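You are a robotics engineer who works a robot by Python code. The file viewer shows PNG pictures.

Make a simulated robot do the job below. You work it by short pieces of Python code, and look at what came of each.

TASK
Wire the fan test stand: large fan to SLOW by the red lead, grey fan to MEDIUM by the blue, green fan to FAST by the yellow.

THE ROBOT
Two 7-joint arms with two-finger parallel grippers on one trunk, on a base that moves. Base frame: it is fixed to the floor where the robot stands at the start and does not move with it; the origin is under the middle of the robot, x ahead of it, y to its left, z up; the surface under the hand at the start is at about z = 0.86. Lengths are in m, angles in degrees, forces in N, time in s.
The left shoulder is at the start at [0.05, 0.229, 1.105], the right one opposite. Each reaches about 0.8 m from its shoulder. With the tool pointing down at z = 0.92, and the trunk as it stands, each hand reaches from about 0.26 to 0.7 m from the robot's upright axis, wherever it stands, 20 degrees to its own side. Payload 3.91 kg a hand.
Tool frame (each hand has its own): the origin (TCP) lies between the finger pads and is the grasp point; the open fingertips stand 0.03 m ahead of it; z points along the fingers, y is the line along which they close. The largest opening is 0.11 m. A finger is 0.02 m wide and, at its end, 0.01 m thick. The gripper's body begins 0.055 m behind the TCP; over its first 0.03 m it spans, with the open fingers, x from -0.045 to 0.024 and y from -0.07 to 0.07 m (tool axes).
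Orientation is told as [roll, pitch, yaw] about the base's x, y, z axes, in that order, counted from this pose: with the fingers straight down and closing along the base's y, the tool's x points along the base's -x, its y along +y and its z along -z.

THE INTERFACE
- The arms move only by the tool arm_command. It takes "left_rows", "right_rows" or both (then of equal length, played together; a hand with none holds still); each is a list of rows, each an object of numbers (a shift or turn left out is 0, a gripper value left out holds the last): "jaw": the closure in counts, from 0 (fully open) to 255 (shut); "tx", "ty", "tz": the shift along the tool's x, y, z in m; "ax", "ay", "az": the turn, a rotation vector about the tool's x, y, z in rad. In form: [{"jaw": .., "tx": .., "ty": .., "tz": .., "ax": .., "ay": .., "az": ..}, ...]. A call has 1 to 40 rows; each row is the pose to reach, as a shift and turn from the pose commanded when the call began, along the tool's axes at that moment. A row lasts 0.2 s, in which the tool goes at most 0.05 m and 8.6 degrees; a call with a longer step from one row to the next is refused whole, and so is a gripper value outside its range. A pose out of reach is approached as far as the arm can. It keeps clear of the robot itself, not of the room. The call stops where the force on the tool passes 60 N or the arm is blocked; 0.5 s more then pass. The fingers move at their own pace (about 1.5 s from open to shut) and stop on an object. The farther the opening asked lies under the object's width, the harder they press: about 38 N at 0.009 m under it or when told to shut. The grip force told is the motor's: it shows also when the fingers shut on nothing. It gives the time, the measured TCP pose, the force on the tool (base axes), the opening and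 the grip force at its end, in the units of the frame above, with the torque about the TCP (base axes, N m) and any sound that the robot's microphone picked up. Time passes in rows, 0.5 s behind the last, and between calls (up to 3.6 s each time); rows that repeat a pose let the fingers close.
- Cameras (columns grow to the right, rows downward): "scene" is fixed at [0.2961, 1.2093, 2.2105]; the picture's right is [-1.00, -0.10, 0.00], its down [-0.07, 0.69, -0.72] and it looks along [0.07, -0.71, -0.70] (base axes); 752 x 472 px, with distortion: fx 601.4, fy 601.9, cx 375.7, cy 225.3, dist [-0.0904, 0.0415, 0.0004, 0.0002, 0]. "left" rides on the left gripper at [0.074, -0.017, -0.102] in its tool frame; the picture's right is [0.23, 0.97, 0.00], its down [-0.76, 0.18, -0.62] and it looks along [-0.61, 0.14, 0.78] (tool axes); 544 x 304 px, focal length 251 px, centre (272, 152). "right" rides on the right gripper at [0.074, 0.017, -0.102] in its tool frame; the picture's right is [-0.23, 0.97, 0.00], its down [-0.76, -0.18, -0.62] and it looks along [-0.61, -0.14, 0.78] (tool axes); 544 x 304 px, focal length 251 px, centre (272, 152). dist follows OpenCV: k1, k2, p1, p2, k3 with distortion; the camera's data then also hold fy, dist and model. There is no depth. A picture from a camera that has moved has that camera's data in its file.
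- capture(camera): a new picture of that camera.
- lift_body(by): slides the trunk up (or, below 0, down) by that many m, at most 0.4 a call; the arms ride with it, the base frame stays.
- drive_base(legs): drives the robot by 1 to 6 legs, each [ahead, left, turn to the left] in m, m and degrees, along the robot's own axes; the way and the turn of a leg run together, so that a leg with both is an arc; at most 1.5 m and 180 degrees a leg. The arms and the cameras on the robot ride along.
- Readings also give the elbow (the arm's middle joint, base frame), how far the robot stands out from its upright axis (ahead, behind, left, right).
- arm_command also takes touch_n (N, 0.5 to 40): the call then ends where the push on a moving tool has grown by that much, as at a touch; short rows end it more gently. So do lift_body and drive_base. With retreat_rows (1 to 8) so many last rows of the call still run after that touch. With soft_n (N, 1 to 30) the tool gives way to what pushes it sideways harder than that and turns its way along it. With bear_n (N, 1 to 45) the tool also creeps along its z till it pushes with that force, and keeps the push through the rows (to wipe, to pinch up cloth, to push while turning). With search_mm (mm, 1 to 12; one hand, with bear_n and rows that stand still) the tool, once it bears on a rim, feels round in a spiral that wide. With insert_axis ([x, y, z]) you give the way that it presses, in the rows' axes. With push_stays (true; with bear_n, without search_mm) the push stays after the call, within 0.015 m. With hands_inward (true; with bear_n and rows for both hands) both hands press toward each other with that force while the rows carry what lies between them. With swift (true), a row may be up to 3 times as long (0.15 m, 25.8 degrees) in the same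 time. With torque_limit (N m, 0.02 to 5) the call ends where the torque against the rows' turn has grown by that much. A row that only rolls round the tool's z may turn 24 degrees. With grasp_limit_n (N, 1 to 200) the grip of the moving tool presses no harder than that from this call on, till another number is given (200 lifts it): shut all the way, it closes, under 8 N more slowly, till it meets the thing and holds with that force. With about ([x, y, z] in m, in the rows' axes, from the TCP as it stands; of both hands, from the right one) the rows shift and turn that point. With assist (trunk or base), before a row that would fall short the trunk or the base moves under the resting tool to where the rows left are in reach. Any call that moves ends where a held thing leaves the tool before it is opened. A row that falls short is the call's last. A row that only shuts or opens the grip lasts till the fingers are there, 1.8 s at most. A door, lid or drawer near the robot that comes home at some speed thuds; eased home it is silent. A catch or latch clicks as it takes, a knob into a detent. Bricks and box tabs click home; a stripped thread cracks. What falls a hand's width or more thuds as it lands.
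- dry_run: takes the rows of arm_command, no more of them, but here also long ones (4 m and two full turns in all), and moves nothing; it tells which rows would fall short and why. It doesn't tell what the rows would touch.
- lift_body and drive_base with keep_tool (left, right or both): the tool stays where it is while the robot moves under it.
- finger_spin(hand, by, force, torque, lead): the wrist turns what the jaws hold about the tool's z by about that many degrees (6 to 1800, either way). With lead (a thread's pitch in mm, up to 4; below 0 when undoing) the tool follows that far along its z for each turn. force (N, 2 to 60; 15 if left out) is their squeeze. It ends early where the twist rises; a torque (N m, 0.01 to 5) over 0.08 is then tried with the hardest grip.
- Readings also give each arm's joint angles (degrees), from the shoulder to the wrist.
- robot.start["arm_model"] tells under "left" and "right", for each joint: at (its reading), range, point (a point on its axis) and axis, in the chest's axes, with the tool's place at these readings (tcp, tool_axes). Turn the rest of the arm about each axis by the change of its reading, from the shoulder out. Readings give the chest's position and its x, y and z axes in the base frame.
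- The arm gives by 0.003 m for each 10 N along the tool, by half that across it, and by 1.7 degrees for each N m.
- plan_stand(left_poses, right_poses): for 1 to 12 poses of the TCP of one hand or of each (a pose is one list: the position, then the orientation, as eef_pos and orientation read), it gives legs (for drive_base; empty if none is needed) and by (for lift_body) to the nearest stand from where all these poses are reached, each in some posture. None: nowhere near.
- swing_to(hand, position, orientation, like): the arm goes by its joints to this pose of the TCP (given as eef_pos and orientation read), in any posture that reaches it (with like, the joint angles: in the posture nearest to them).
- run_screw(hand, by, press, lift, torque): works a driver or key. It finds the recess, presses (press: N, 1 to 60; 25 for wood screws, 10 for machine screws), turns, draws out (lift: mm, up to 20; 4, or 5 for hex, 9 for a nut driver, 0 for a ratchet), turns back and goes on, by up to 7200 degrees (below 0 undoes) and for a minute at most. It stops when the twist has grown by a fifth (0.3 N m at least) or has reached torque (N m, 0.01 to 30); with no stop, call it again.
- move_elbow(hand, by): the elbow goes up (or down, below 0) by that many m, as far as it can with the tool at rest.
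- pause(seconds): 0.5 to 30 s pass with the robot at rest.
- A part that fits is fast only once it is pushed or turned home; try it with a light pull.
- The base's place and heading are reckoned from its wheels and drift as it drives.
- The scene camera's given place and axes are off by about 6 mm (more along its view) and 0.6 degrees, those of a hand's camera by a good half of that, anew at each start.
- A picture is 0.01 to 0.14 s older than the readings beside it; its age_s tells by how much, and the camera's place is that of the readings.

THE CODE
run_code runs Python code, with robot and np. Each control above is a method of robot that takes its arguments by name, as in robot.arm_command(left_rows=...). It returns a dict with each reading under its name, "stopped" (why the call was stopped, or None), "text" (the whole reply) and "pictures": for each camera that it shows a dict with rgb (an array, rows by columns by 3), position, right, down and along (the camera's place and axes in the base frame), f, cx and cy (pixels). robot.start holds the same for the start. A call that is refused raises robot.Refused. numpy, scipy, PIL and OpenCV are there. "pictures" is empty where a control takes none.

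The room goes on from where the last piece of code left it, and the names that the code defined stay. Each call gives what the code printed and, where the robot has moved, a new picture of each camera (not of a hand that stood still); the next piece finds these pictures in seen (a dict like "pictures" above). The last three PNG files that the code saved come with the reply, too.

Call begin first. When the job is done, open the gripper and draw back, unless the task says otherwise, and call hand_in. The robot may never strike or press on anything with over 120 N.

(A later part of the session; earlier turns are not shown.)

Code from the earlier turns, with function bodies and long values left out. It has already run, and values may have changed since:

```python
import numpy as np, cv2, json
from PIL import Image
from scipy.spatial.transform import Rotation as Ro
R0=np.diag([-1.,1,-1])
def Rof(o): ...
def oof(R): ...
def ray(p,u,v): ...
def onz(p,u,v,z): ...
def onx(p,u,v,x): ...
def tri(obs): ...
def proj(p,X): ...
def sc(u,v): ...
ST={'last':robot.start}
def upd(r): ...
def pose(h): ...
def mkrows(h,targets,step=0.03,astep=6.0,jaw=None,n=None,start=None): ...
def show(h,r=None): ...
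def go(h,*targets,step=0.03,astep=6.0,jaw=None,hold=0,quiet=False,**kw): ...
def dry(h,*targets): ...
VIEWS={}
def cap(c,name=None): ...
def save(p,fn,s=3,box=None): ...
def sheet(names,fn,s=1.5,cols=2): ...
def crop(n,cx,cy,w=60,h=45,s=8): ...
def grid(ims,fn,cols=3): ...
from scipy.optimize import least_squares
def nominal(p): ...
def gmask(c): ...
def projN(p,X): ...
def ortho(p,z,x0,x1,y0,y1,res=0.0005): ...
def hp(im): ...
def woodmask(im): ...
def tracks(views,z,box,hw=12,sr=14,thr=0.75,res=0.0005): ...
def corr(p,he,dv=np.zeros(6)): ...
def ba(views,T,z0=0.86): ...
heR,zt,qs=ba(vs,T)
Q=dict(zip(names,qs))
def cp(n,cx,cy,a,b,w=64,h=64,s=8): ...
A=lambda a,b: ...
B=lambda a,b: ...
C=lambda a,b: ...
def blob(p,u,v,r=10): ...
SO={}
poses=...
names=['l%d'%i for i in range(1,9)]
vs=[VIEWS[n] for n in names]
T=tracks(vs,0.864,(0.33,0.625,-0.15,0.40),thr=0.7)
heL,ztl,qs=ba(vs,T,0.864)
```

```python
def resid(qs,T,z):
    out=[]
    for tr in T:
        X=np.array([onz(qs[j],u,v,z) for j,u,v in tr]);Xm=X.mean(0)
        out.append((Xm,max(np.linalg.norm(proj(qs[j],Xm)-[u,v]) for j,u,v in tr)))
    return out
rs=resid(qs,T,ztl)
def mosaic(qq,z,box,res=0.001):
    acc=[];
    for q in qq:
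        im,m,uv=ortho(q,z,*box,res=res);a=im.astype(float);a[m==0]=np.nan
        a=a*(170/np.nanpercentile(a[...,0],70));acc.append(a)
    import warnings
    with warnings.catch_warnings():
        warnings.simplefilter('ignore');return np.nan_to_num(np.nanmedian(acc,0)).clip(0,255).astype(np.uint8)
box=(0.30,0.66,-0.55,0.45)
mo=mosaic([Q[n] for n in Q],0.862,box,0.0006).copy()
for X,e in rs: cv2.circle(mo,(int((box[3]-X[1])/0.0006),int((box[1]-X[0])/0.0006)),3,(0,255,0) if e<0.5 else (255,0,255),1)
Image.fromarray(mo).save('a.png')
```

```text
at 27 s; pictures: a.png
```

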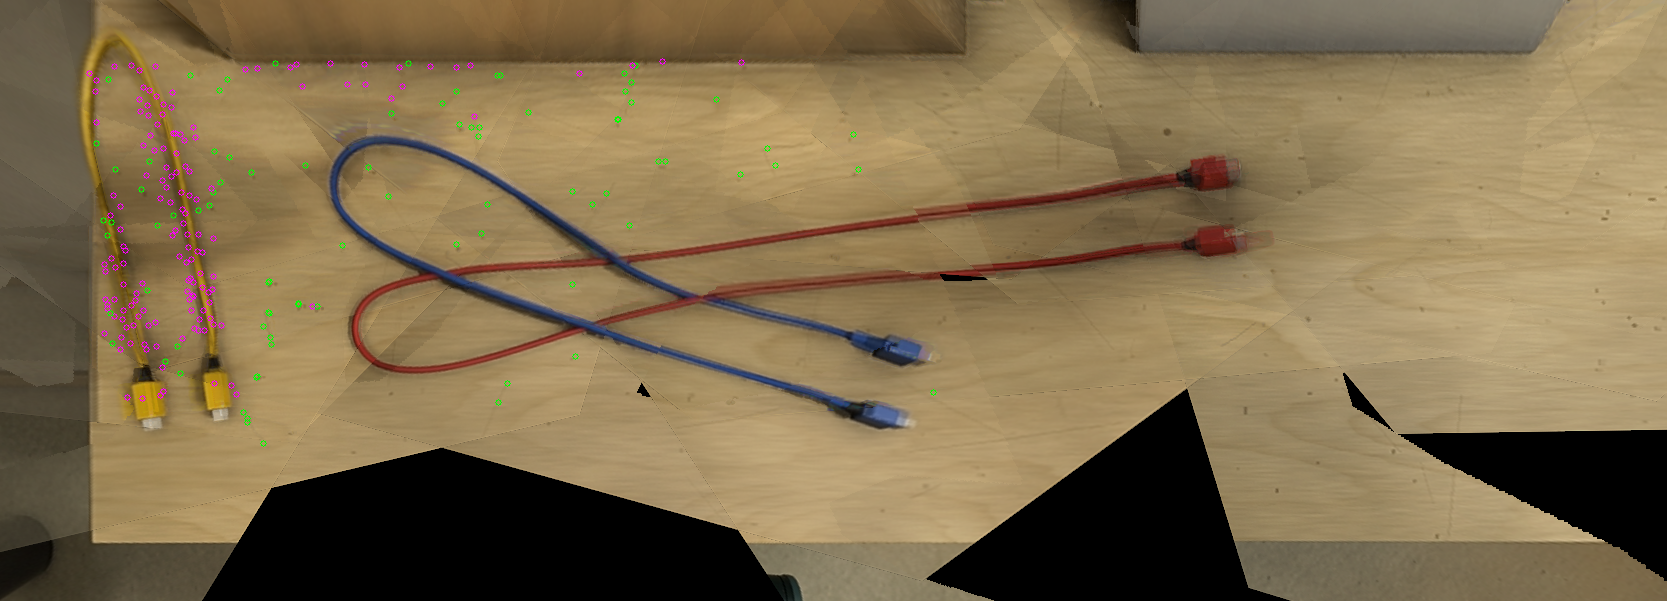

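```python
T2=[t for t,(X,e) in zip(T,rs) if X[1]<0.305 and X[0]<0.618 and e<2.0]
heL,ztl,qs=ba(vs,T2,0.864)
Q.update(dict(zip(names,qs)))
for nm,gs in dict(GREEN={'l1':(101,75),'l3':(185,134)},GREY={'l1':(208,97),'l2':(120,91),'l3':(300,136),'l4':(87,54),'l8':(511,137)},LARGE={'l1':(320,120),'l2':(291,126),'l3':(473,138),'l4':(254,146),'l5':(88,119)}).items():
    bl={n:blob(Q[n],*uv,r=12) for n,uv in gs.items()}
    X,e=tri([(Q[n],*b[0]) for n,b in bl.items()]);SO[nm]=X;print(nm,X,e)
SO['SLOW']=tri([(Q[n],*blob(Q[n],*uv)[0]) for n,uv in {'r1':(207,132),'r3':(255,177),'r5':(238,189),'r6':(200,159)}.items()])[0];print(SO)
go('left',([0.42,0.2,1.05],[0,0,-30]))
go('right',([0.47,-0.40,0.96],[0,0,-45]),jaw=255,hold=4)
r=go('right',([0.47,-0.40,0.912],[0,0,-45]),hold=1)
cap('right','rc0')
r=go('right',([0.47,-0.40,0.882],[0,0,-45]),step=0.001,touch_n=3)
print(r['text'])
r=upd(robot.pause(seconds=0.6));show('right')
cap('right','rc1')
sheet(['rc0','rc1'],'a.png',s=3,cols=1)
```

```text
n 67 226 med err 0.07711041616614157 he [-0.0034  0.002  -0.0024] [-0.1754 -0.043  -0.2148] z 0.8591947295097998 sd [0.0005 0.0009 0.0008 0.0018 0.002  0.0019 0.0012]
[[-0.12  0.2  -0.17  0.08  0.04  0.  ]
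 [ 0.36 -0.02  0.03  0.03 -0.05  0.04]
 [-0.82  0.08  0.34  0.02  0.04  0.06]
 [ 0.38 -0.05 -0.07 -0.06 -0.02 -0.06]
 [-0.07 -0.18  0.07 -0.05  0.   -0.03]
 [ 0.13  0.22  0.19  0.01 -0.01  0.02]
 [ 0.01 -0.1  -0.2  -0.05 -0.03  0.03]
 [ 0.13 -0.16 -0.2  -0.06  0.03  0.  ]]
GREEN [ 0.6265 -0.0603  0.9006] [0.0, 0.0]
GREY [0.6246 0.0707 0.9017] [0.0001, 0.0, 0.0001, 0.0003, 0.0001]
LARGE [0.6249 0.2258 0.9014] [0.0001, 0.0001, 0.0002, 0.0001, 0.0001]
{'FAST': array([ 0.6236, -0.2757,  0.9057]), 'MEDIUM': array([ 0.6236, -0.3498,  0.9055]), 'SLOW': array([ 0.6236, -0.4239,  0.9054]), 'GREEN': array([ 0.6265, -0.0603,  0.9006]), 'GREY': array([0.6246, 0.0707, 0.9017]), 'LARGE': array([0.6249, 0.2258, 0.9014])}
left t 28.8 pos [0.4203, 0.1986, 1.0486] ori [-0.2, 0.0, -30.3] F [0.6, 0.3, 0.5] T [0.0, 0.01, 0.0] open 0.11 grip 0.0 J [116.2, 47.6, -98.0, 106.6, 110.4, -96.0, 28.5] stop None
right t 32.1 pos [0.4689, -0.398, 0.9604] ori [-0.1, -0.2, -45.0] F [-0.3, 0.4, -0.5] T [0.04, 0.0, 0.0] open 0.0001 grip 29.6 J [99.6, 66.7, -94.7, 91.7, -86.4, 94.0, -109.9] stop None
right t 33.0 pos [0.4708, -0.3986, 0.9128] ori [-0.1, -0.2, -45.0] F [0.0, -0.1, 0.5] T [0.0, 0.01, 0.0] open 0.0001 grip 29.6 J [94.1, 66.6, -96.2, 91.5, -88.7, 87.6, -110.3] stop None
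right t 38.5 pos [0.4698, -0.4017, 0.8893] ori [0.1, 0.1, -45.0] F [0.6, 0.0, 0.1] T [-0.03, 0.04, 0.02] open 0.0001 grip 29.2 J [91.4, 67.0, -97.3, 91.3, -89.4, 83.8, -110.7] stop stopped in row 25 (right hand): the force on the tool changed by as much as was asked; the commanded pose now lies on the row's line, as far along as the tool got
time: 38.5
left_eef_pos: [0.4199, 0.1986, 1.0484]
left_orientation: [-0.3, -0.1, -30.1]
left_force: [0.1, -0.6, 0.2]
left_ft_torque: [-0.01, -0.03, 0.0]
left_opening: 0.11
left_finger_force: 0.0
left_joint angles: [115.6, 47.9, -98.3, 107.3, 109.8, -95.2, 28.8]
left_elbow: [0.2503, 0.4453, 1.2045]
right_eef_pos: [0.4698, -0.4017, 0.8893]
right_orientation: [0.1, 0.1, -45.0]
right_force: [0.6, 0.0, 0.1]
right_ft_torque: [-0.03, 0.04, 0.02]
right_opening: 0.0001
right_finger_force: 29.2
right_joint angles: [91.4, 67.0, -97.3, 91.3, -89.4, 83.8, -110.7]
right_elbow: [0.1887, -0.5081, 1.1108]
right joints allow a turn about the tool's z of: [280.0, -60.0]
trunk travel left (down, up): [-0.331, 0.172]
robot x, y, heading: [0.0013, -0.0016, -0.2]
stands out: [0.526, 0.295, 0.51, 0.567]
chest position: [0.0003, -0.0002, 1.1106]
chest axes: [[1.0, 0.0, 0.0], [0.0, 1.0, 0.0], [0.0, 0.0, 1.0]]
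stopped in row 25 (right hand): the force on the tool changed by as much as was asked; the commanded pose now lies on the row's line, as far along as the tool got
right t 39.1 pos [0.4698, -0.4017, 0.8894] ori [0.1, 0.1, -45.0] F [-0.3, 0.7, 0.2] T [0.02, -0.02, 0.03] open 0.0001 grip 29.4 J [91.4, 67.0, -97.3, 91.3, -89.4, 83.8, -110.7] stop None
at 39 s; pictures: scene, right, left, a.png
```

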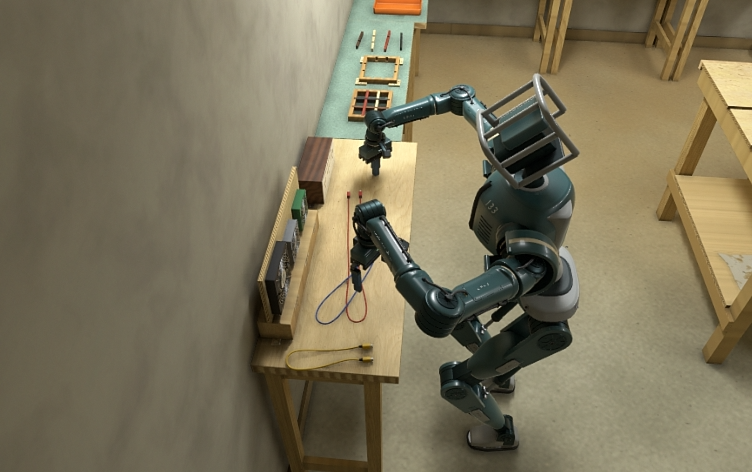

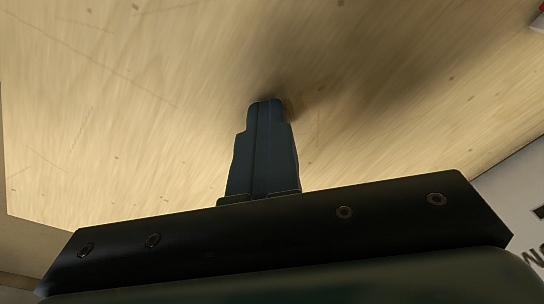

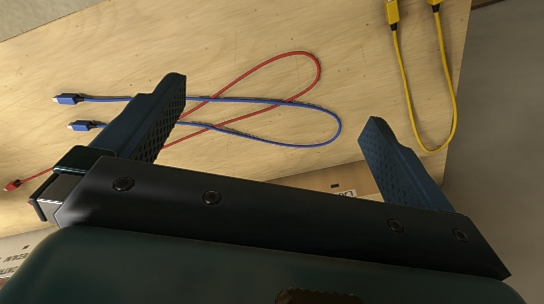

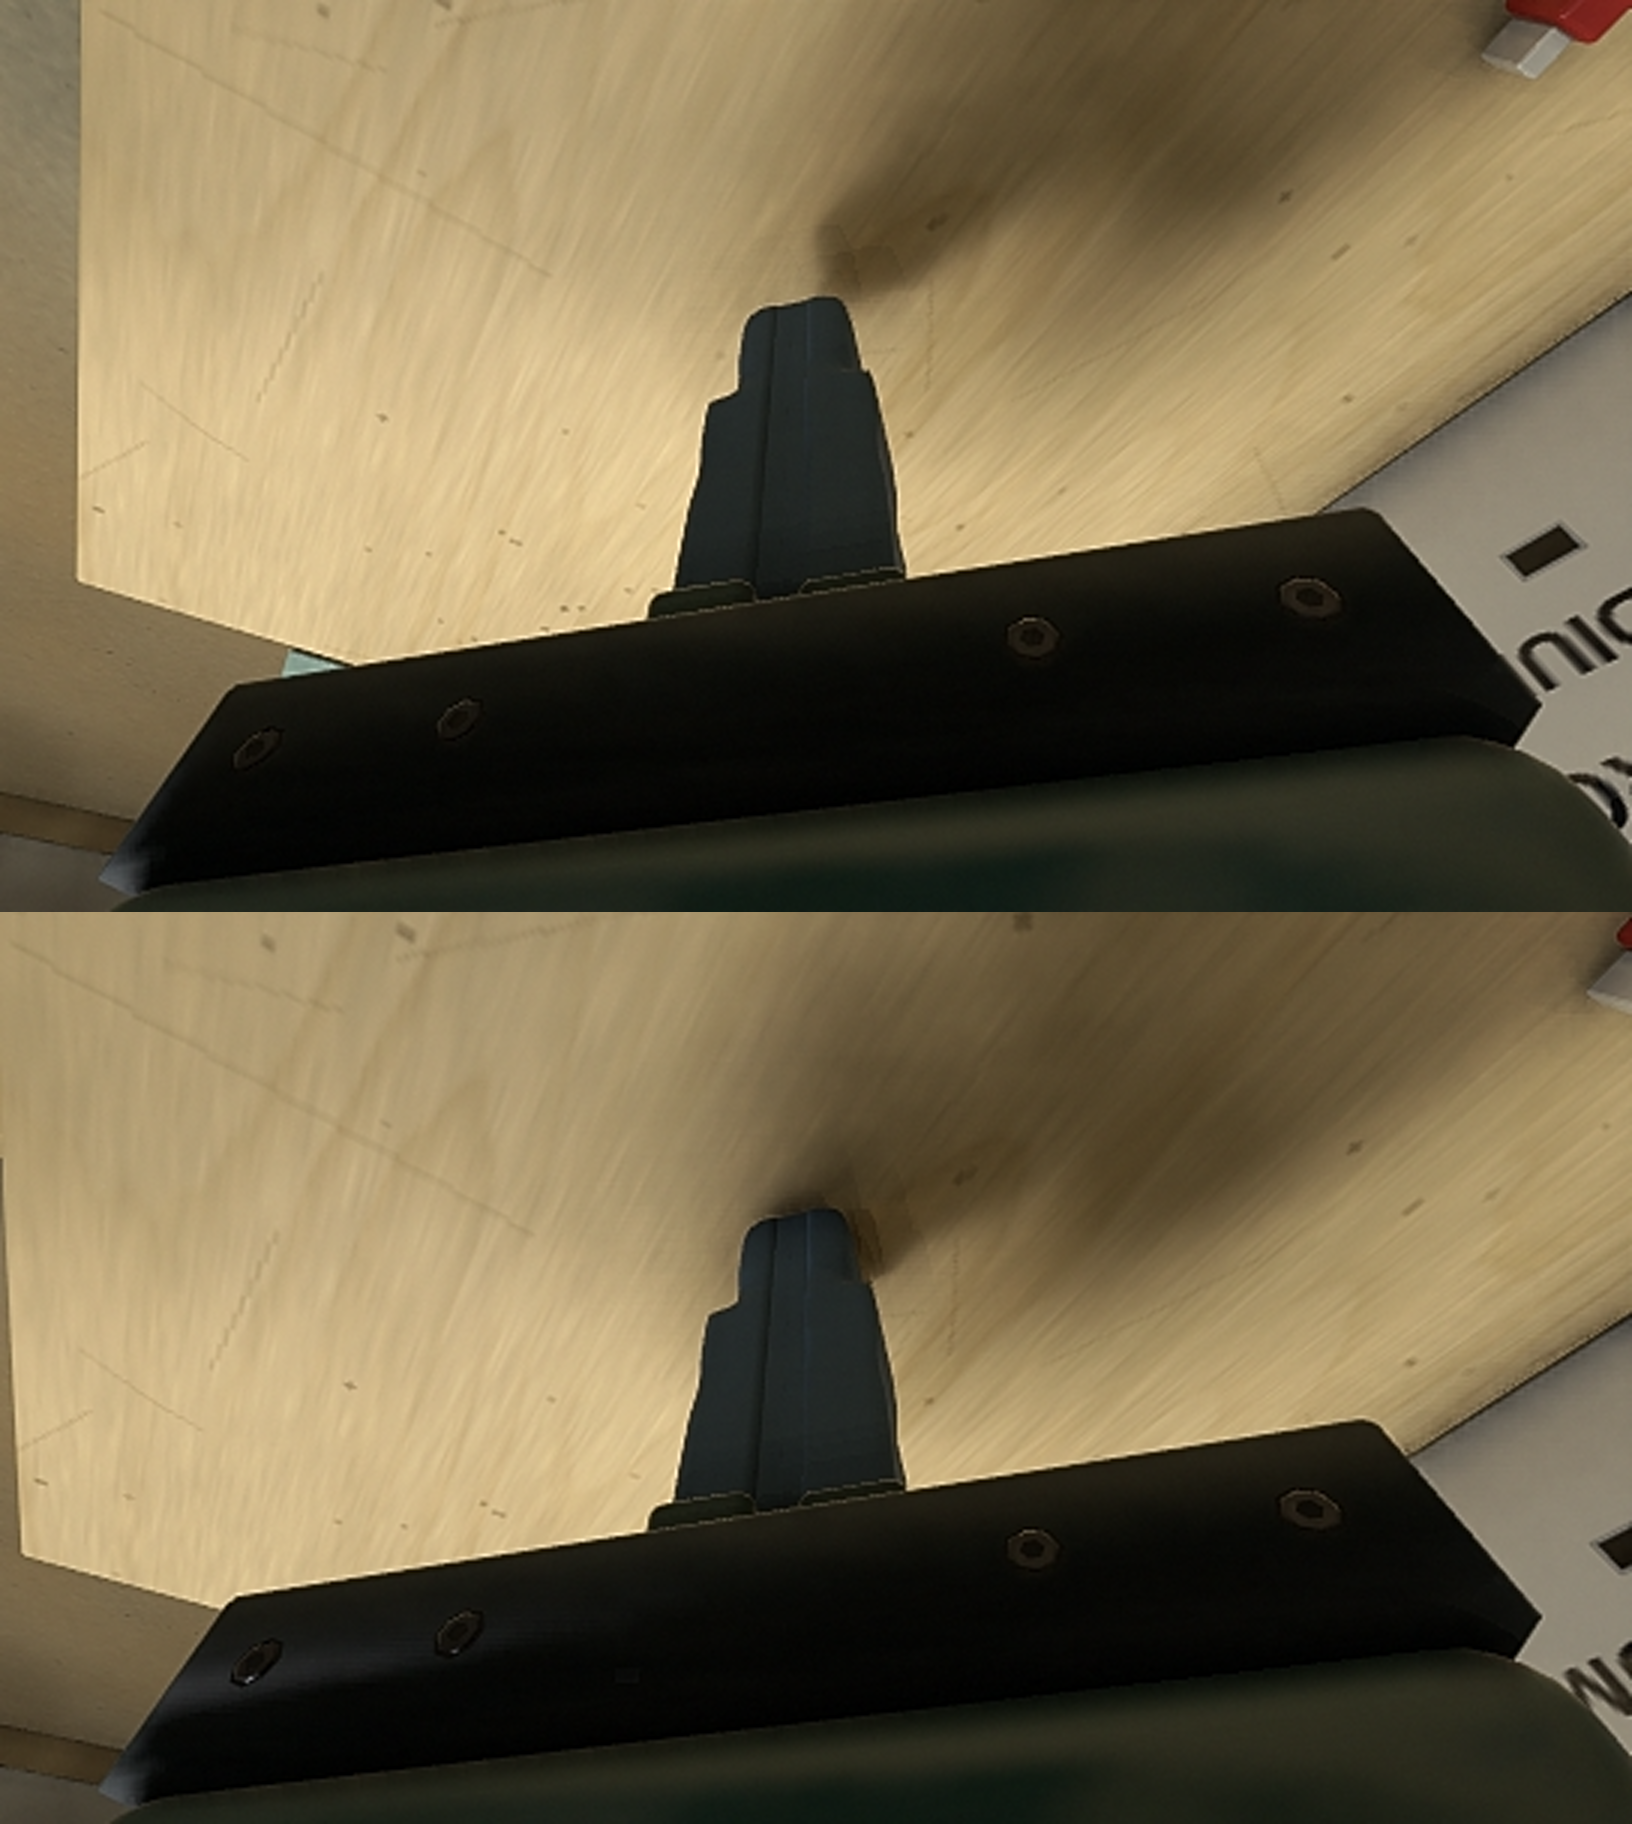

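```python
NOM={}
for c,s in (('right',1),('left',-1)):
    ns=[n for n in VIEWS if VIEWS[n]['cam']==c]
    t=np.array([0.074,0.017*s,-0.102]);C=Ro.from_matrix([nominal(VIEWS[n])[1] for n in ns]).mean().as_matrix();NOM[c]=(t,C)
def toolcam(c,he):
    t,C=NOM[c];p=dict(position=t,right=C[:,0],down=C[:,1],along=C[:,2],f=251.4,cx=272.,cy=152.)
    return corr(p,he)
def ony(p,u,v,y):
    o,d=ray(p,u,v); return o+d*(y-o[1])/d[1]
grid([crop('r2',372,95,48,48,10),crop('r2',178,132,48,48,10),crop('rc1',265,110,48,48,10),crop('l2',178,90,48,48,10),crop('l2',368,130,48,48,10)],'a.png',3)
for c,he in (('right',heR),('left',heL)):
    q=toolcam(c,he)
    for y in (0.055,-0.055,0):
        print(c,y,[proj(q,[x,y,0.03]).round(1) for x in (0.01,-0.01)])
q=toolcam('right',heR)
print(onx(q,455,170,0.024),onx(q,78,228,0.024),onx(q,513,235,0.024),onx(q,33,293,0.024))
```

```text
right 0.055 [array([361.7,  74.6]), array([362. , 106.3])]
right -0.055 [array([176.9, 114.8]), array([190.8, 140.5])]
right 0 [array([264.4,  95.7]), array([272.3, 124.2])]
left 0.055 [array([368.1, 114.8]), array([354.1, 140.4])]
left -0.055 [array([185.3,  74.6]), array([184.6, 106.1])]
left 0 [array([281.5,  95.7]), array([273.5, 124.1])]
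[ 0.024   0.0518 -0.0603] [ 0.024  -0.0514 -0.0598] [ 0.024   0.0523 -0.0777] [ 0.024  -0.0514 -0.0778]
at 39 s; pictures: a.png
```

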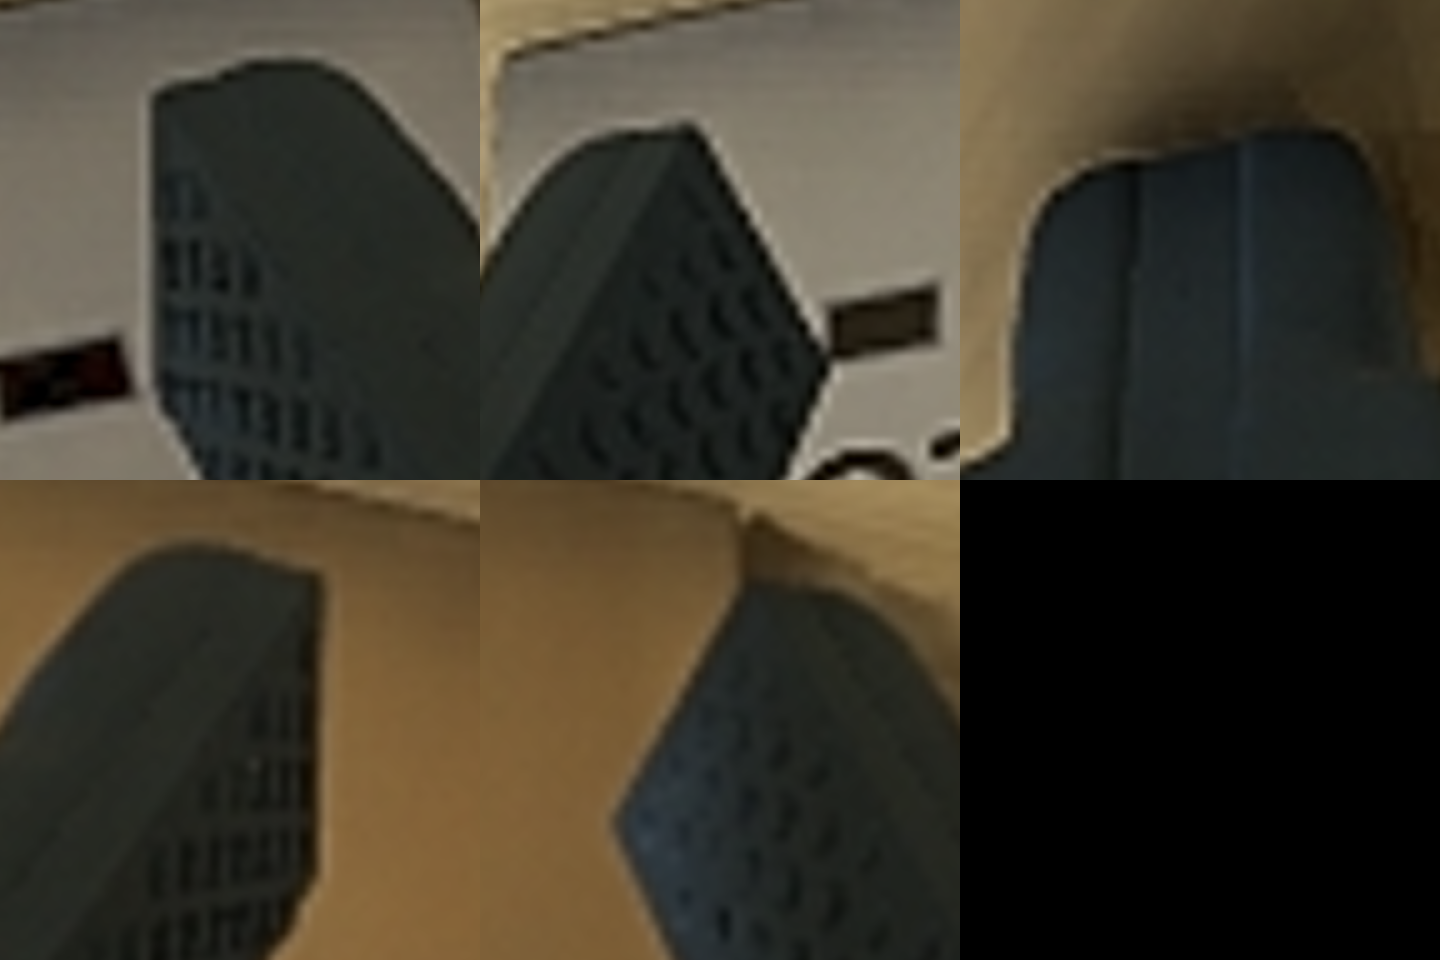

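```python
FC={'right':[([0.01,0.055,0.03],(362.75,79.75)),([-0.01,0.055,0.03],(363.15,110.75)),([0.01,-0.055,0.03],(174.75,119.75)),([-0.01,-0.055,0.03],(188.75,144.05))],
    'left':[([0.01,-0.055,0.03],(186.15,75.15)),([-0.01,-0.055,0.03],(185.35,105.05)),([0.01,0.055,0.03],(370.35,115.35)),([-0.01,0.055,0.03],(356.55,139.85))]}
def ba2(c,views,T,z0=0.8595,zs=0.001):
    n=len(views);ob=np.array([(k,j,u,v) for k,tr in enumerate(T) for j,u,v in tr]);K=ob[:,0].astype(int);J=ob[:,1].astype(int)
    def f(x,raw=False):
        he=x[:6];z=x[6];dv=x[10:].reshape(n,6);qs=[corr(p,he,d) for p,d in zip(views,dv)]
        X=np.zeros((len(ob),3));W=np.zeros(len(ob))
        for j,q in enumerate(qs):
            s=J==j;d=q['along']+np.outer((ob[s,2]-q['cx'])/q['f'],q['right'])+np.outer((ob[s,3]-q['cy'])/q['f'],q['down'])
            t=(z-q['position'][2])/d[:,2];X[s]=q['position']+d*t[:,None];W[s]=1/t**2
        Xm=np.stack([np.bincount(K,X[:,a]*W)/np.bincount(K,W) for a in range(3)],1)
        e=np.zeros((len(ob),2))
        for j,q in enumerate(qs):
            s=J==j;e[s]=projN(q,Xm[K[s]])[0]-ob[s,2:]
        tc=toolcam(c,he);ef=np.array([proj(tc,np.array(P)+np.sign(P)*x[7:10])-uv for P,uv in FC[c]])
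        if raw: return e,qs,ef
        e=e/0.15;e=e/np.sqrt(np.sqrt(1+(e**2).sum(1,keepdims=True)/2))/np.sqrt(np.sqrt(1+(e**2).sum(1,keepdims=True)/20))
        return np.r_[e.ravel(),he[:3]/0.003,he[3:]/0.006,(dv[:,:3]/0.0004).ravel(),(dv[:,3:]/0.0012).ravel(),ef.ravel()/0.3,(z-z0)/zs,x[7:10]/0.0005]
    s=least_squares(f,np.r_[np.zeros(6),z0,np.zeros(3+6*n)],x_scale=0.001)
    e,qs,ef=f(s.x,True);cov=np.linalg.inv(s.jac.T@s.jac)
    print(c,'med err',np.median(np.linalg.norm(e,axis=1)),'he',s.x[:3],np.degrees(s.x[3:6]),'z',s.x[6],'finger',s.x[7:10],'sd',np.sqrt(np.diag(cov))[:7],ef.ravel().round(1))
    dv=s.x[10:].reshape(n,6);print(np.c_[dv[:,:3]*1000,np.degrees(dv[:,3:])].round(2))
    return s.x[:6],s.x[6],qs
HE={}
HE['left'],zl,qs=ba2('left',vs,T2);Q.update(dict(zip(names,qs)))
rn=['r%d'%i for i in range(1,8)]+['rc0','rc1'];rv=[VIEWS[n] for n in rn]
TR=tracks(rv,0.862,(0.38,0.618,-0.55,-0.15))
HE['right'],zr,qs=ba2('right',rv,TR);Q.update(dict(zip(rn,qs)))
GS=dict(GREEN={'l1':(101,75),'l3':(185,134)},GREY={'l1':(208,97),'l2':(120,91),'l3':(300,136),'l4':(87,54),'l8':(511,137)},LARGE={'l1':(320,120),'l2':(291,126),'l3':(473,138),'l4':(254,146),'l5':(88,119)},FAST={'r1':(331,107),'r2':(353,108),'r5':(379,166),'r6':(343,157),'r7':(241,187)},MEDIUM={'r1':(267,120),'r2':(270,125),'r3':(303,148),'r5':(306,177),'r6':(275,158),'r7':(176,191)},SLOW={'r1':(207,132),'r3':(255,177),'r5':(238,189),'r6':(200,159)})
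for nm,gs in GS.items():
    SO[nm],e=tri([(Q[n],*blob(Q[n],*uv,r=11)[0]) for n,uv in gs.items()]);print(nm,SO[nm],e)
```

```text
left med err 0.07137835760263465 he [-0.0041  0.0022 -0.0028] [-0.1845 -0.1348 -0.1511] z 0.8596223968087079 finger [-0.0004  0.0006 -0.0002] sd [0.0002 0.0003 0.0004 0.0011 0.0011 0.0009 0.0005] [-0.2 -0.   0.   0.2 -0.3 -0.1  0.1 -0.1]
[[-0.26  0.31 -0.19  0.08  0.03 -0.  ]
 [ 0.54  0.01  0.04  0.01 -0.05  0.04]
 [-0.8   0.15  0.29 -0.    0.02  0.04]
 [ 0.09 -0.21 -0.04 -0.06  0.01 -0.03]
 [-0.47 -0.4   0.17 -0.05  0.05 -0.03]
 [ 0.22  0.46  0.23  0.04  0.    0.01]
 [ 0.2  -0.02 -0.32 -0.01 -0.04  0.02]
 [ 0.48 -0.29 -0.2  -0.05 -0.01 -0.  ]]
right med err 0.10750253588476102 he [ 0.0021 -0.0013 -0.0009] [-0.3057  0.2325  0.1109] z 0.8605072305817805 finger [-0.0003  0.0007 -0.0005] sd [0.0002 0.0003 0.0004 0.0007 0.0011 0.0009 0.0005] [ 0.  -0.1 -0.2 -0.4  0.2 -0.  -0.   0.6]
[[-0.08  0.8   0.89  0.1  -0.04  0.04]
 [-0.21 -0.45 -0.25  0.01  0.02 -0.09]
 [-0.79  0.62  0.04  0.06 -0.05 -0.03]
 [-0.25 -0.95  0.05 -0.07  0.02 -0.  ]
 [-0.27  0.52 -0.23 -0.01 -0.01 -0.08]
 [ 0.42 -0.5  -0.52 -0.12  0.    0.07]
 [ 0.34 -0.27  0.53  0.02 -0.03 -0.01]
 [ 0.27  0.23 -0.44  0.02 -0.01  0.03]
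 [ 0.57 -0.   -0.22  0.05 -0.01  0.03]]
GREEN [ 0.6255 -0.0611  0.9014] [0.0, 0.0]
GREY [0.6245 0.0696 0.9022] [0.0001, 0.0001, 0.0, 0.0002, 0.0001]
LARGE [0.6251 0.2248 0.9018] [0.0001, 0.0, 0.0002, 0.0001, 0.0001]
FAST [ 0.6241 -0.2744  0.9025] [0.0, 0.0, 0.0001, 0.0001, 0.0]
MEDIUM [ 0.6242 -0.3491  0.9023] [0.0, 0.0, 0.0, 0.0, 0.0001, 0.0001]
SLOW [ 0.6243 -0.4239  0.9022] [0.0, 0.0, 0.0, 0.0]
at 39 s; pictures: none, as the robot has not moved
```

```python
from scipy.ndimage import gaussian_filter
DIM=dict(L=0.020,W=0.0125,H=0.0085,l=0.0067,w=0.0085,h=0.0043)
def boxes(D=None):
    D=D or DIM
    return [(np.array([-D['L'],-D['W']/2,-D['H']/2]),np.array([0,D['W']/2,D['H']/2])),
            (np.array([0,-D['w']/2,-D['h']/2]),np.array([D['l'],D['w']/2,D['h']/2])),
            (np.array([-D['L']-0.008,-0.0022,-0.0022]),np.array([-D['L'],0.0022,0.0022]))]
def corners(lo,hi): return np.array([[x,y,z] for x in (lo[0],hi[0]) for y in (lo[1],hi[1]) for z in (lo[2],hi[2])])
EDG=[(0,1),(2,3),(4,5),(6,7),(0,2),(1,3),(4,6),(5,7),(0,4),(1,5),(2,6),(3,7)]
def hitbox(o,d,lo,hi):
    with np.errstate(divide='ignore',invalid='ignore'):
        t1=(lo-o)/d;t2=(hi-o)/d
    tn=np.minimum(t1,t2).max(-1);tf=np.maximum(t1,t2).min(-1)
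    return np.where((tn<tf)&(tn>0),tn,np.inf)
def edgepts(q,P,Rp,D=None,occ=(),n=9):
    bx=boxes(D);o=Rp.T@(q['position']-P);pts=[];dirs=[];ids=[]
    for bi,(lo,hi) in enumerate(bx[:2]):
        c=corners(lo,hi)
        for ei,(a,b) in enumerate(EDG):
            m=n if np.linalg.norm(c[a]-c[b])>0.01 else max(3,n//2)
            for t in np.linspace(0.2,0.8,m): pts.append(c[a]+t*(c[b]-c[a]));dirs.append(c[b]-c[a]);ids.append((bi,a,b,t))
    pts=np.array(pts);d=pts-o;vis=np.ones(len(pts),bool)
    for k,(lo,hi) in enumerate(bx):
        g=0.0008 if k==2 else 0
        vis&=hitbox(o,d,lo-g,hi+g)>1-1e-4
    W=pts@Rp.T+P
    for (Po,Ro_,lo,hi) in occ:
        vis&=hitbox(Ro_.T@(q['position']-Po),(W-q['position'])@Ro_,lo,hi)>1-1e-4
    return [ids[i] for i in np.where(vis)[0]]
def idpts(ids,P,Rp,D=None):
    cs=[corners(*b) for b in boxes(D)]
    A=np.array([cs[bi][a] for bi,a,b,t in ids]);B=np.array([cs[bi][b] for bi,a,b,t in ids]);t=np.array([i[3] for i in ids])[:,None]
    return (A+t*(B-A))@Rp.T+P,(B-A)@Rp.T
def findedges(q,ids,P,Rp,D,rng):
    X,Dr=idpts(ids,P,Rp,D);uv=projN(q,X)[0];tg=projN(q,X+Dr*0.01)[0]-uv;tg/=np.linalg.norm(tg,axis=1,keepdims=True);nr=np.c_[-tg[:,1],tg[:,0]]
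    s=np.arange(-rng-1,rng+1.01,0.25);im=q['rgb'].astype(np.float32);prof=0
    for k in (-0.7,0,0.7):
        g=(uv[:,None]+k*tg[:,None]+s[None,:,None]*nr[:,None]).astype(np.float32)
        prof=prof+cv2.remap(im,g[...,0],g[...,1],cv2.INTER_CUBIC,borderMode=cv2.BORDER_REPLICATE)/3
    gr=prof[:,4:]-prof[:,:-4];gm=gr.mean(-1,keepdims=True);G=np.sqrt((gm[...,0]**2)+3*((gr-gm)**2).sum(-1));ss=s[2:-2]
    sc_=G*np.exp(-0.5*(ss/(rng*0.9))**2);k=sc_.argmax(1);k=np.clip(k,2,len(ss)-3);ii=np.arange(len(k))
    wn=np.stack([G[ii,k+j] for j in range(-2,3)],1)**2;off=ss[k]+0.25*(wn*np.arange(-2,3)).sum(1)/(wn.sum(1)+1e-9)
    w=np.clip(G[ii,k]/25,0,1)*((uv[:,0]>2)&(uv[:,0]<541)&(uv[:,1]>2)&(uv[:,1]<301))
    return uv+off[:,None]*nr,nr,w
def fitplug(qs,model,x0,sig,occ=(),rngs=(4,3,2,1.5,1.2,1.2),xp=None):
    x=np.array(x0,float);xp=np.array(x0 if xp is None else xp,float);sig=np.array(sig,float)
    for rng in rngs:
        P,Rp,D=model(x);dat=[]
        for q in qs:
            ids=edgepts(q,P,Rp,D,occ);dat.append((q,ids,*findedges(q,ids,P,Rp,D,rng)))
        def f(x):
            P,Rp,D=model(x);r=[]
            for q,ids,uv,nr,w in dat:
                e=((projN(q,idpts(ids,P,Rp,D)[0])[0]-uv)*nr).sum(1)/0.5;c=max(1,rng/1.5)
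                r.append(w*e/np.sqrt(np.sqrt(1+(e/c)**2)))
            return np.r_[np.concatenate(r),(x-xp)/sig]
        s=least_squares(f,x,x_scale=np.minimum(sig,1e3));x=s.x
    return x,np.sqrt(np.mean(s.fun**2)),np.sqrt(np.diag(np.linalg.inv(s.jac.T@s.jac)))
def overlay(q,P,Rp,D=None,w=56,s=9,occ=(),extra=()):
    c=projN(q,P-Rp[:,0]*0.006)[0].round();im=crop(q,c[0],c[1],w,w,s).copy()
    ids=edgepts(q,P,Rp,D,occ,n=14)
    uv=projN(q,idpts(ids,P,Rp,D)[0])[0]
    for p in uv: cv2.circle(im,tuple(((p-c+w/2)*s+(s-1)/2).round().astype(int).tolist()),1,(0,255,0),-1)
    for X in extra: cv2.circle(im,tuple(((projN(q,np.array(X))[0]-c+w/2)*s+(s-1)/2).round().astype(int).tolist()),2,(255,0,255),-1)
    return im
ZT=0.860
def Rplug(yaw,pitch,roll): return Ro.from_euler('xyz',[roll,pitch,yaw],degrees=True).as_matrix()
def mfull(x):
    D=dict(zip('LWHlwh',x[6:12]));return x[:3],Rplug(*x[3:6]),D
qq=[Q[n] for n in ('r1','r3','r4','r7')]
x,e,sd=fitplug(qq,mfull,[0.552,-0.2865,0.867,-83,0,90]+list(DIM.values()),[.003]*3+[10]*3+[.001]*6);print(x,e)
ims=[overlay(q,*mfull(x)) for q in qq]
qq=[Q[n] for n in ('r4','r5','r6','r7')]
x2,e,sd=fitplug(qq,mfull,[0.511,-0.292,0.867,-85,0,90]+list(DIM.values()),[.003]*3+[10]*3+[.001]*6);print(x2,e)
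grid(ims+[overlay(q,*mfull(x2)) for q in qq],'a.png',4)
```

```text
[  0.5513  -0.2864   0.8668 -82.7339   1.      90.779    0.0205   0.013
   0.0091   0.0071   0.0091   0.0046] 0.47930806633343204
[  0.5115  -0.2914   0.8674 -81.2083   2.0486  93.2816   0.0204   0.0129
   0.0093   0.0066   0.0091   0.0047] 0.5223879076228339
at 39 s; pictures: none, as the robot has not moved
```

```python
DIM=dict(L=0.0203,W=0.0130,H=0.0090,l=0.0068,w=0.0090,h=0.0045)
grid(ims+[overlay(q,*mfull(x2)) for q in qq],'d.png',4)
PL={'R2':x[:6],'R1':x2[:6]}
def Rz(a): return Ro.from_euler('z',a,degrees=True).as_matrix()
def Rx(a): return Ro.from_euler('x',a,degrees=True).as_matrix()
def Ry(a): return Ro.from_euler('y',a,degrees=True).as_matrix()
def Rtool(yaw,pitch=0,roll=0): return Rz(yaw)@Rx(roll)@Ry(pitch)@R0   # roll about the plug's level axis
def attip(tip,R): return (np.array(tip)-R[:,2]*0.03,R)
for yaw,roll in ((0,50),(0,-50),(-30,50),(-30,-50),(-60,-50),(-85,-50),(-85,50)):
    print(yaw,roll,Rtool(yaw,0,roll)[:,2]);rows=mkrows('right',[([0.5,-0.35,0.97],Rtool(-45)),attip([0.54,-0.40,0.875],Rtool(yaw,0,roll))],0.05,8);print(robot.dry_run(right_rows=rows)['text'])
```

```text
0 50 [ 0.      0.766  -0.6428]
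right hand would fall short: row 11, 12 (row 11: joint 7 at its end (1 is at the shoulder); short by 0.011 m and 6.0 degrees; another posture of the arm reaches the last pose; with assist the robot looks for a place from which the rows are in reach)
0 -50 [ 0.     -0.766  -0.6428]
every row is in reach
-30 50 [ 0.383   0.6634 -0.6428]
every row is in reach
-30 -50 [-0.383  -0.6634 -0.6428]
every row is in reach
-60 -50 [-0.6634 -0.383  -0.6428]
right hand would fall short: row 9, 10 (row 9: joint 6 at its end (1 is at the shoulder); short by 0.006 m and 3.0 degrees; no clear posture reaches the last pose from here; it does with the base 0.1 m ahead and 0.0 to the left; it does with the tool turned by [-1.0, -25.0, 16.0] degrees about the base axes; with assist the robot looks for a place from which the rows are in reach)
-85 -50 [-0.7631 -0.0668 -0.6428]
right hand would fall short: row 9, 10, 11 (row 9: joint 6 at its end (1 is at the shoulder); short by 0.009 m and 5.0 degrees; no clear posture reaches the last pose from here; it does with the base 0.2 m ahead and 0.0 to the left; with assist the robot looks for a place from which the rows are in reach)
-85 50 [ 0.7631  0.0668 -0.6428]
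every row is in reach
at 39 s; pictures: scene
```

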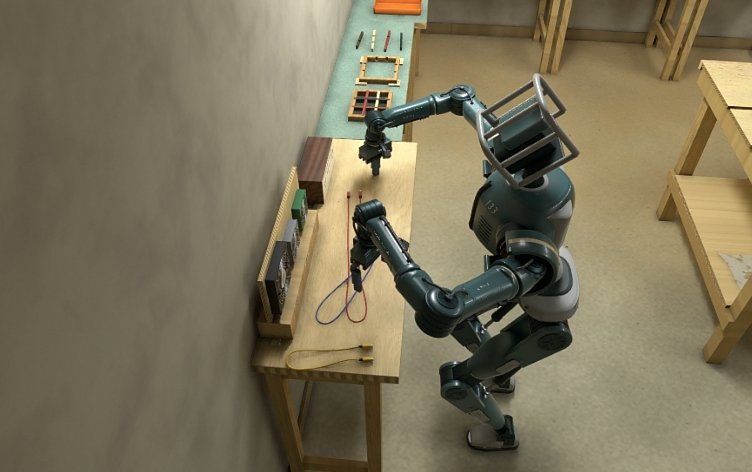

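```python
CMD={h:pose(h) for h in ('left','right')}
def jw(o): return float(np.clip(round(255*(1-o/0.11)),0,255))
def mv(h,*targets,step=0.03,astep=6.0,op=None,hold=0,quiet=False,n=None,**kw):
    tg=[(np.array(p,float),Rof(R) if np.shape(R)==(3,) else np.array(R)) for p,R in targets]
    rows=mkrows(h,tg,step,astep,None if op is None else jw(op),n=n,start=CMD[h]);rows+=[rows[-1]]*hold
    r=upd(robot.arm_command(**{h+'_rows':rows},**kw));pm,Rm=pose(h);p,R=tg[-1]
    bad=r['stopped'] or 'out of reach' in r['text'] or 'bear_n' in kw or 'soft_n' in kw
    if bad: CMD[h]=(pm,Rm)
    elif np.linalg.norm(r[h+'_force'])<2 and step>0.004:
        CMD[h]=(p+0.25*(pm-p),Ro.from_rotvec(0.25*Ro.from_matrix(Rm@R.T).as_rotvec()).as_matrix()@R)
    else: CMD[h]=(p,R)
    if not quiet: show(h)
    return r
def rel(h,d,**kw): return mv(h,(CMD[h][0]+np.array(d),CMD[h][1]),**kw)
def grip(h,op,hold=2,**kw): return mv(h,CMD[h],op=op,hold=hold,step=0.001,**kw)
def look(h,name=None):
    p=cap(h,name);q=corr(p,HE[h]);tc=toolcam(h,HE[h])
    C=np.column_stack([q['right'],q['down'],q['along']]);Ct=np.column_stack([tc['right'],tc['down'],tc['along']])
    q['R']=C@Ct.T;q['tcp']=q['position']-q['R']@tc['position'];q['op']=ST['last'][h+'_opening']
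    if name: Q[name]=q
    return q
def fingers(q):
    o=q['op']/2;out=[]
    for s in (1,-1):
        for th,z0,z1,xw in ((0.0105,0.0,0.031,0.0108),(0.017,-0.06,0.008,0.0115)):
            ys=sorted([s*(o-0.0003),s*(o+th)]);out.append((q['tcp'],q['R'],np.array([-xw,ys[0],z0]),np.array([xw,ys[1],z1])))
    return out
def m6(x): return x[:3],Rplug(*x[3:6]),None
def fittable(qs,x0,flat,rngs=(5,4,3,2,1.5,1.2,1.2)):
    xp=np.array(x0,float);xp[2]=ZT+(0.0046 if flat else 0.0066);xp[4]=0;xp[5]=0 if flat else 90
    occ=fingers(qs[-1]) if len(qs)==1 and 'op' in qs[-1] else ()
    x,e,sd=fitplug(qs,m6,xp,[.01,.01,.0005,20,1.0,2],occ,rngs);print('plug',x,'rms',round(e,2))
    return x,[overlay(q,*m6(x),occ=occ) for q in qs]
def body(x,back=0.0102): return np.array(x[:3])-Rplug(x[3],0,0)[:,0]*back
x=PL['R2'];c=body(x);R=Rtool(x[3])
mv('right',([0.47,-0.40,0.94],CMD['right'][1]))
mv('right',attip([c[0],c[1],ZT+0.03],R),op=0.028,hold=2)
q=look('right','h1');x,ov=fittable([q],x,False);PL['R2']=x
grid(ov,'a.png',1);save(q,'b.png')
```

```text
right t 39.9 pos [0.47, -0.3985, 0.9406] ori [0.2, 0.1, -45.0] F [0.3, 0.0, -0.1] T [-0.03, 0.01, 0.01] open 0.0001 grip 29.5 J [95.9, 67.0, -94.1, 91.6, -87.5, 91.1, -110.4] stop None
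right t 41.9 pos [0.5492, -0.2764, 0.9195] ori [0.1, -0.1, -82.8] F [-0.2, -0.1, -0.2] T [0.04, 0.05, 0.01] open 0.0279 grip 0.0 J [94.0, 43.1, -96.2, 77.1, -86.5, 87.3, -63.5] stop None
plug [  0.5513  -0.2887   0.866  -83.4704   0.4689  85.6687] rms 0.83
at 42 s; pictures: scene, right, a.png, b.png
```

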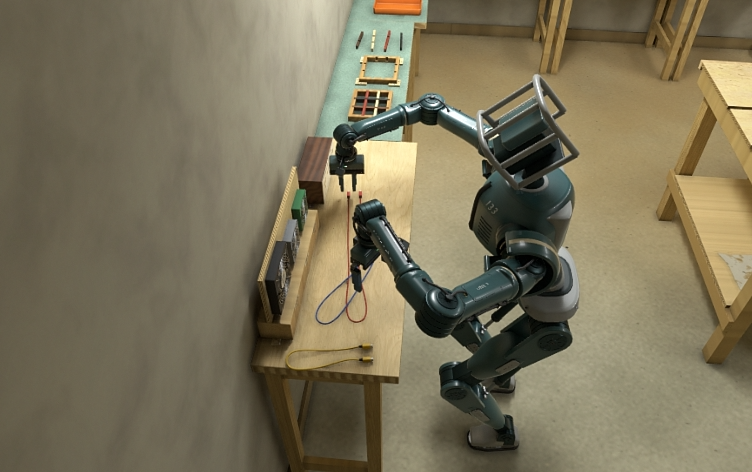

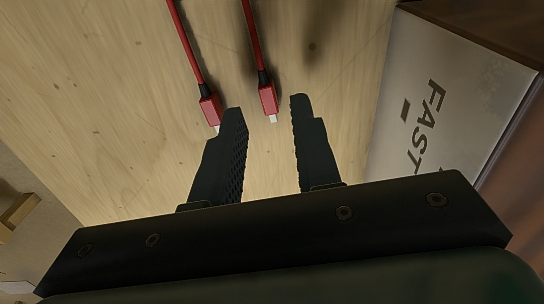

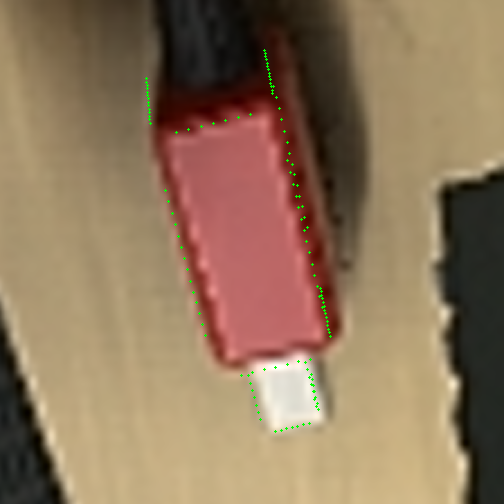

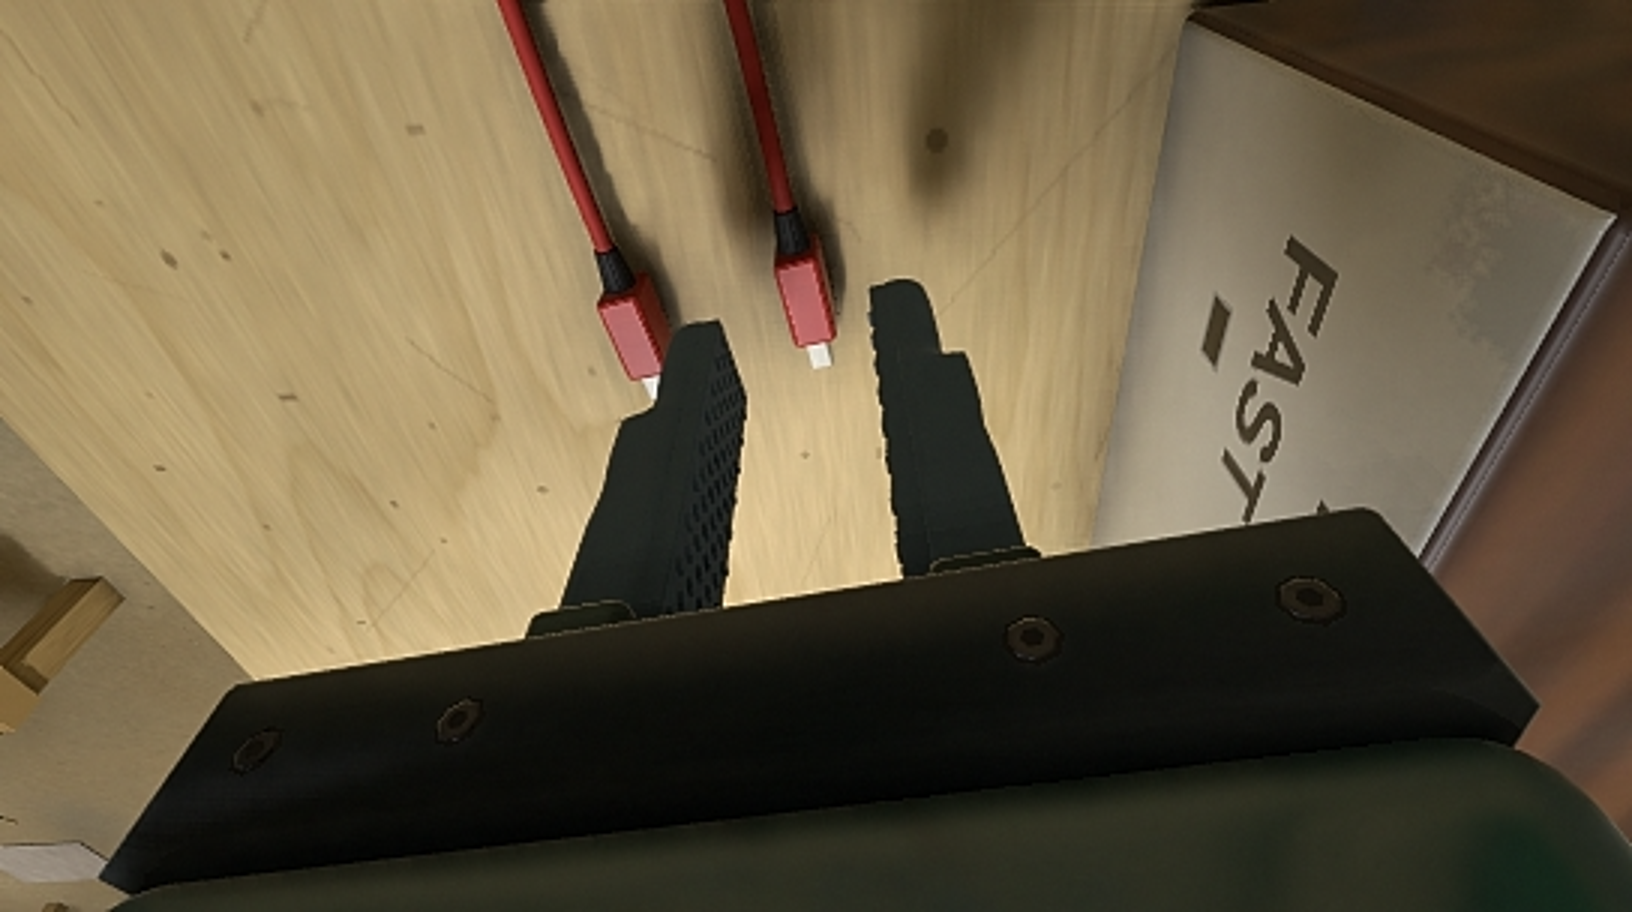

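```python
def fittable(qs,x0,flat,rngs=(5,4,3,2,1.5,1.2,1.2)):
    xp=np.array(x0,float);xp[2]=ZT+(0.0046 if flat else 0.0066);xp[4]=0;xp[5]=0 if flat else 90
    occ=fingers(qs[-1]) if len(qs)==1 and 'op' in qs[-1] else ()
    x,e,sd=fitplug(qs,m6,xp,[.01,.01,.0002,20,0.5,0.3],occ,rngs);print('plug',x,'rms',round(e,2))
    return x,[overlay(q,*m6(x),occ=occ) for q in qs]
x,ov=fittable([q],x,False);c=body(x);R=Rtool(x[3])
mv('right',attip([c[0],c[1],ZT+0.0078],R),step=0.006,op=0.022,hold=1)
q1=look('right')
grip('right',0.0,hold=6,grasp_limit_n=12)
q2=look('right')
rel('right',[0,0,0.025],step=0.008)
q3=look('right')
grid([crop(k,268,120,72,72,8) for k in (q1,q2,q3)],'a.png',3)
```

```text
plug [  0.552   -0.2882   0.8666 -83.1579   0.1497  90.1767] rms 0.68
right t 43.1 pos [0.5509, -0.2771, 0.8964] ori [0.0, -0.2, -83.2] F [-0.3, -0.4, 0.0] T [-0.01, 0.02, 0.01] open 0.0219 grip 0.0 J [91.7, 42.8, -96.7, 76.5, -87.6, 85.0, -63.3] stop None
right t 45.4 pos [0.5508, -0.277, 0.8965] ori [0.0, -0.2, -83.2] F [1.1, 0.2, -0.4] T [0.01, 0.03, -0.04] open 0.009 grip 15.7 J [91.7, 42.8, -96.7, 76.5, -87.6, 85.0, -63.3] stop None
right t 46.6 pos [0.5517, -0.2783, 0.9236] ori [0.0, -0.2, -83.2] F [-1.3, 1.0, 0.0] T [-0.01, 0.01, 0.03] open 0.009 grip 16.2 J [94.0, 43.0, -95.6, 76.6, -86.6, 87.9, -63.4] stop None
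at 47 s; pictures: scene, right, a.png
```

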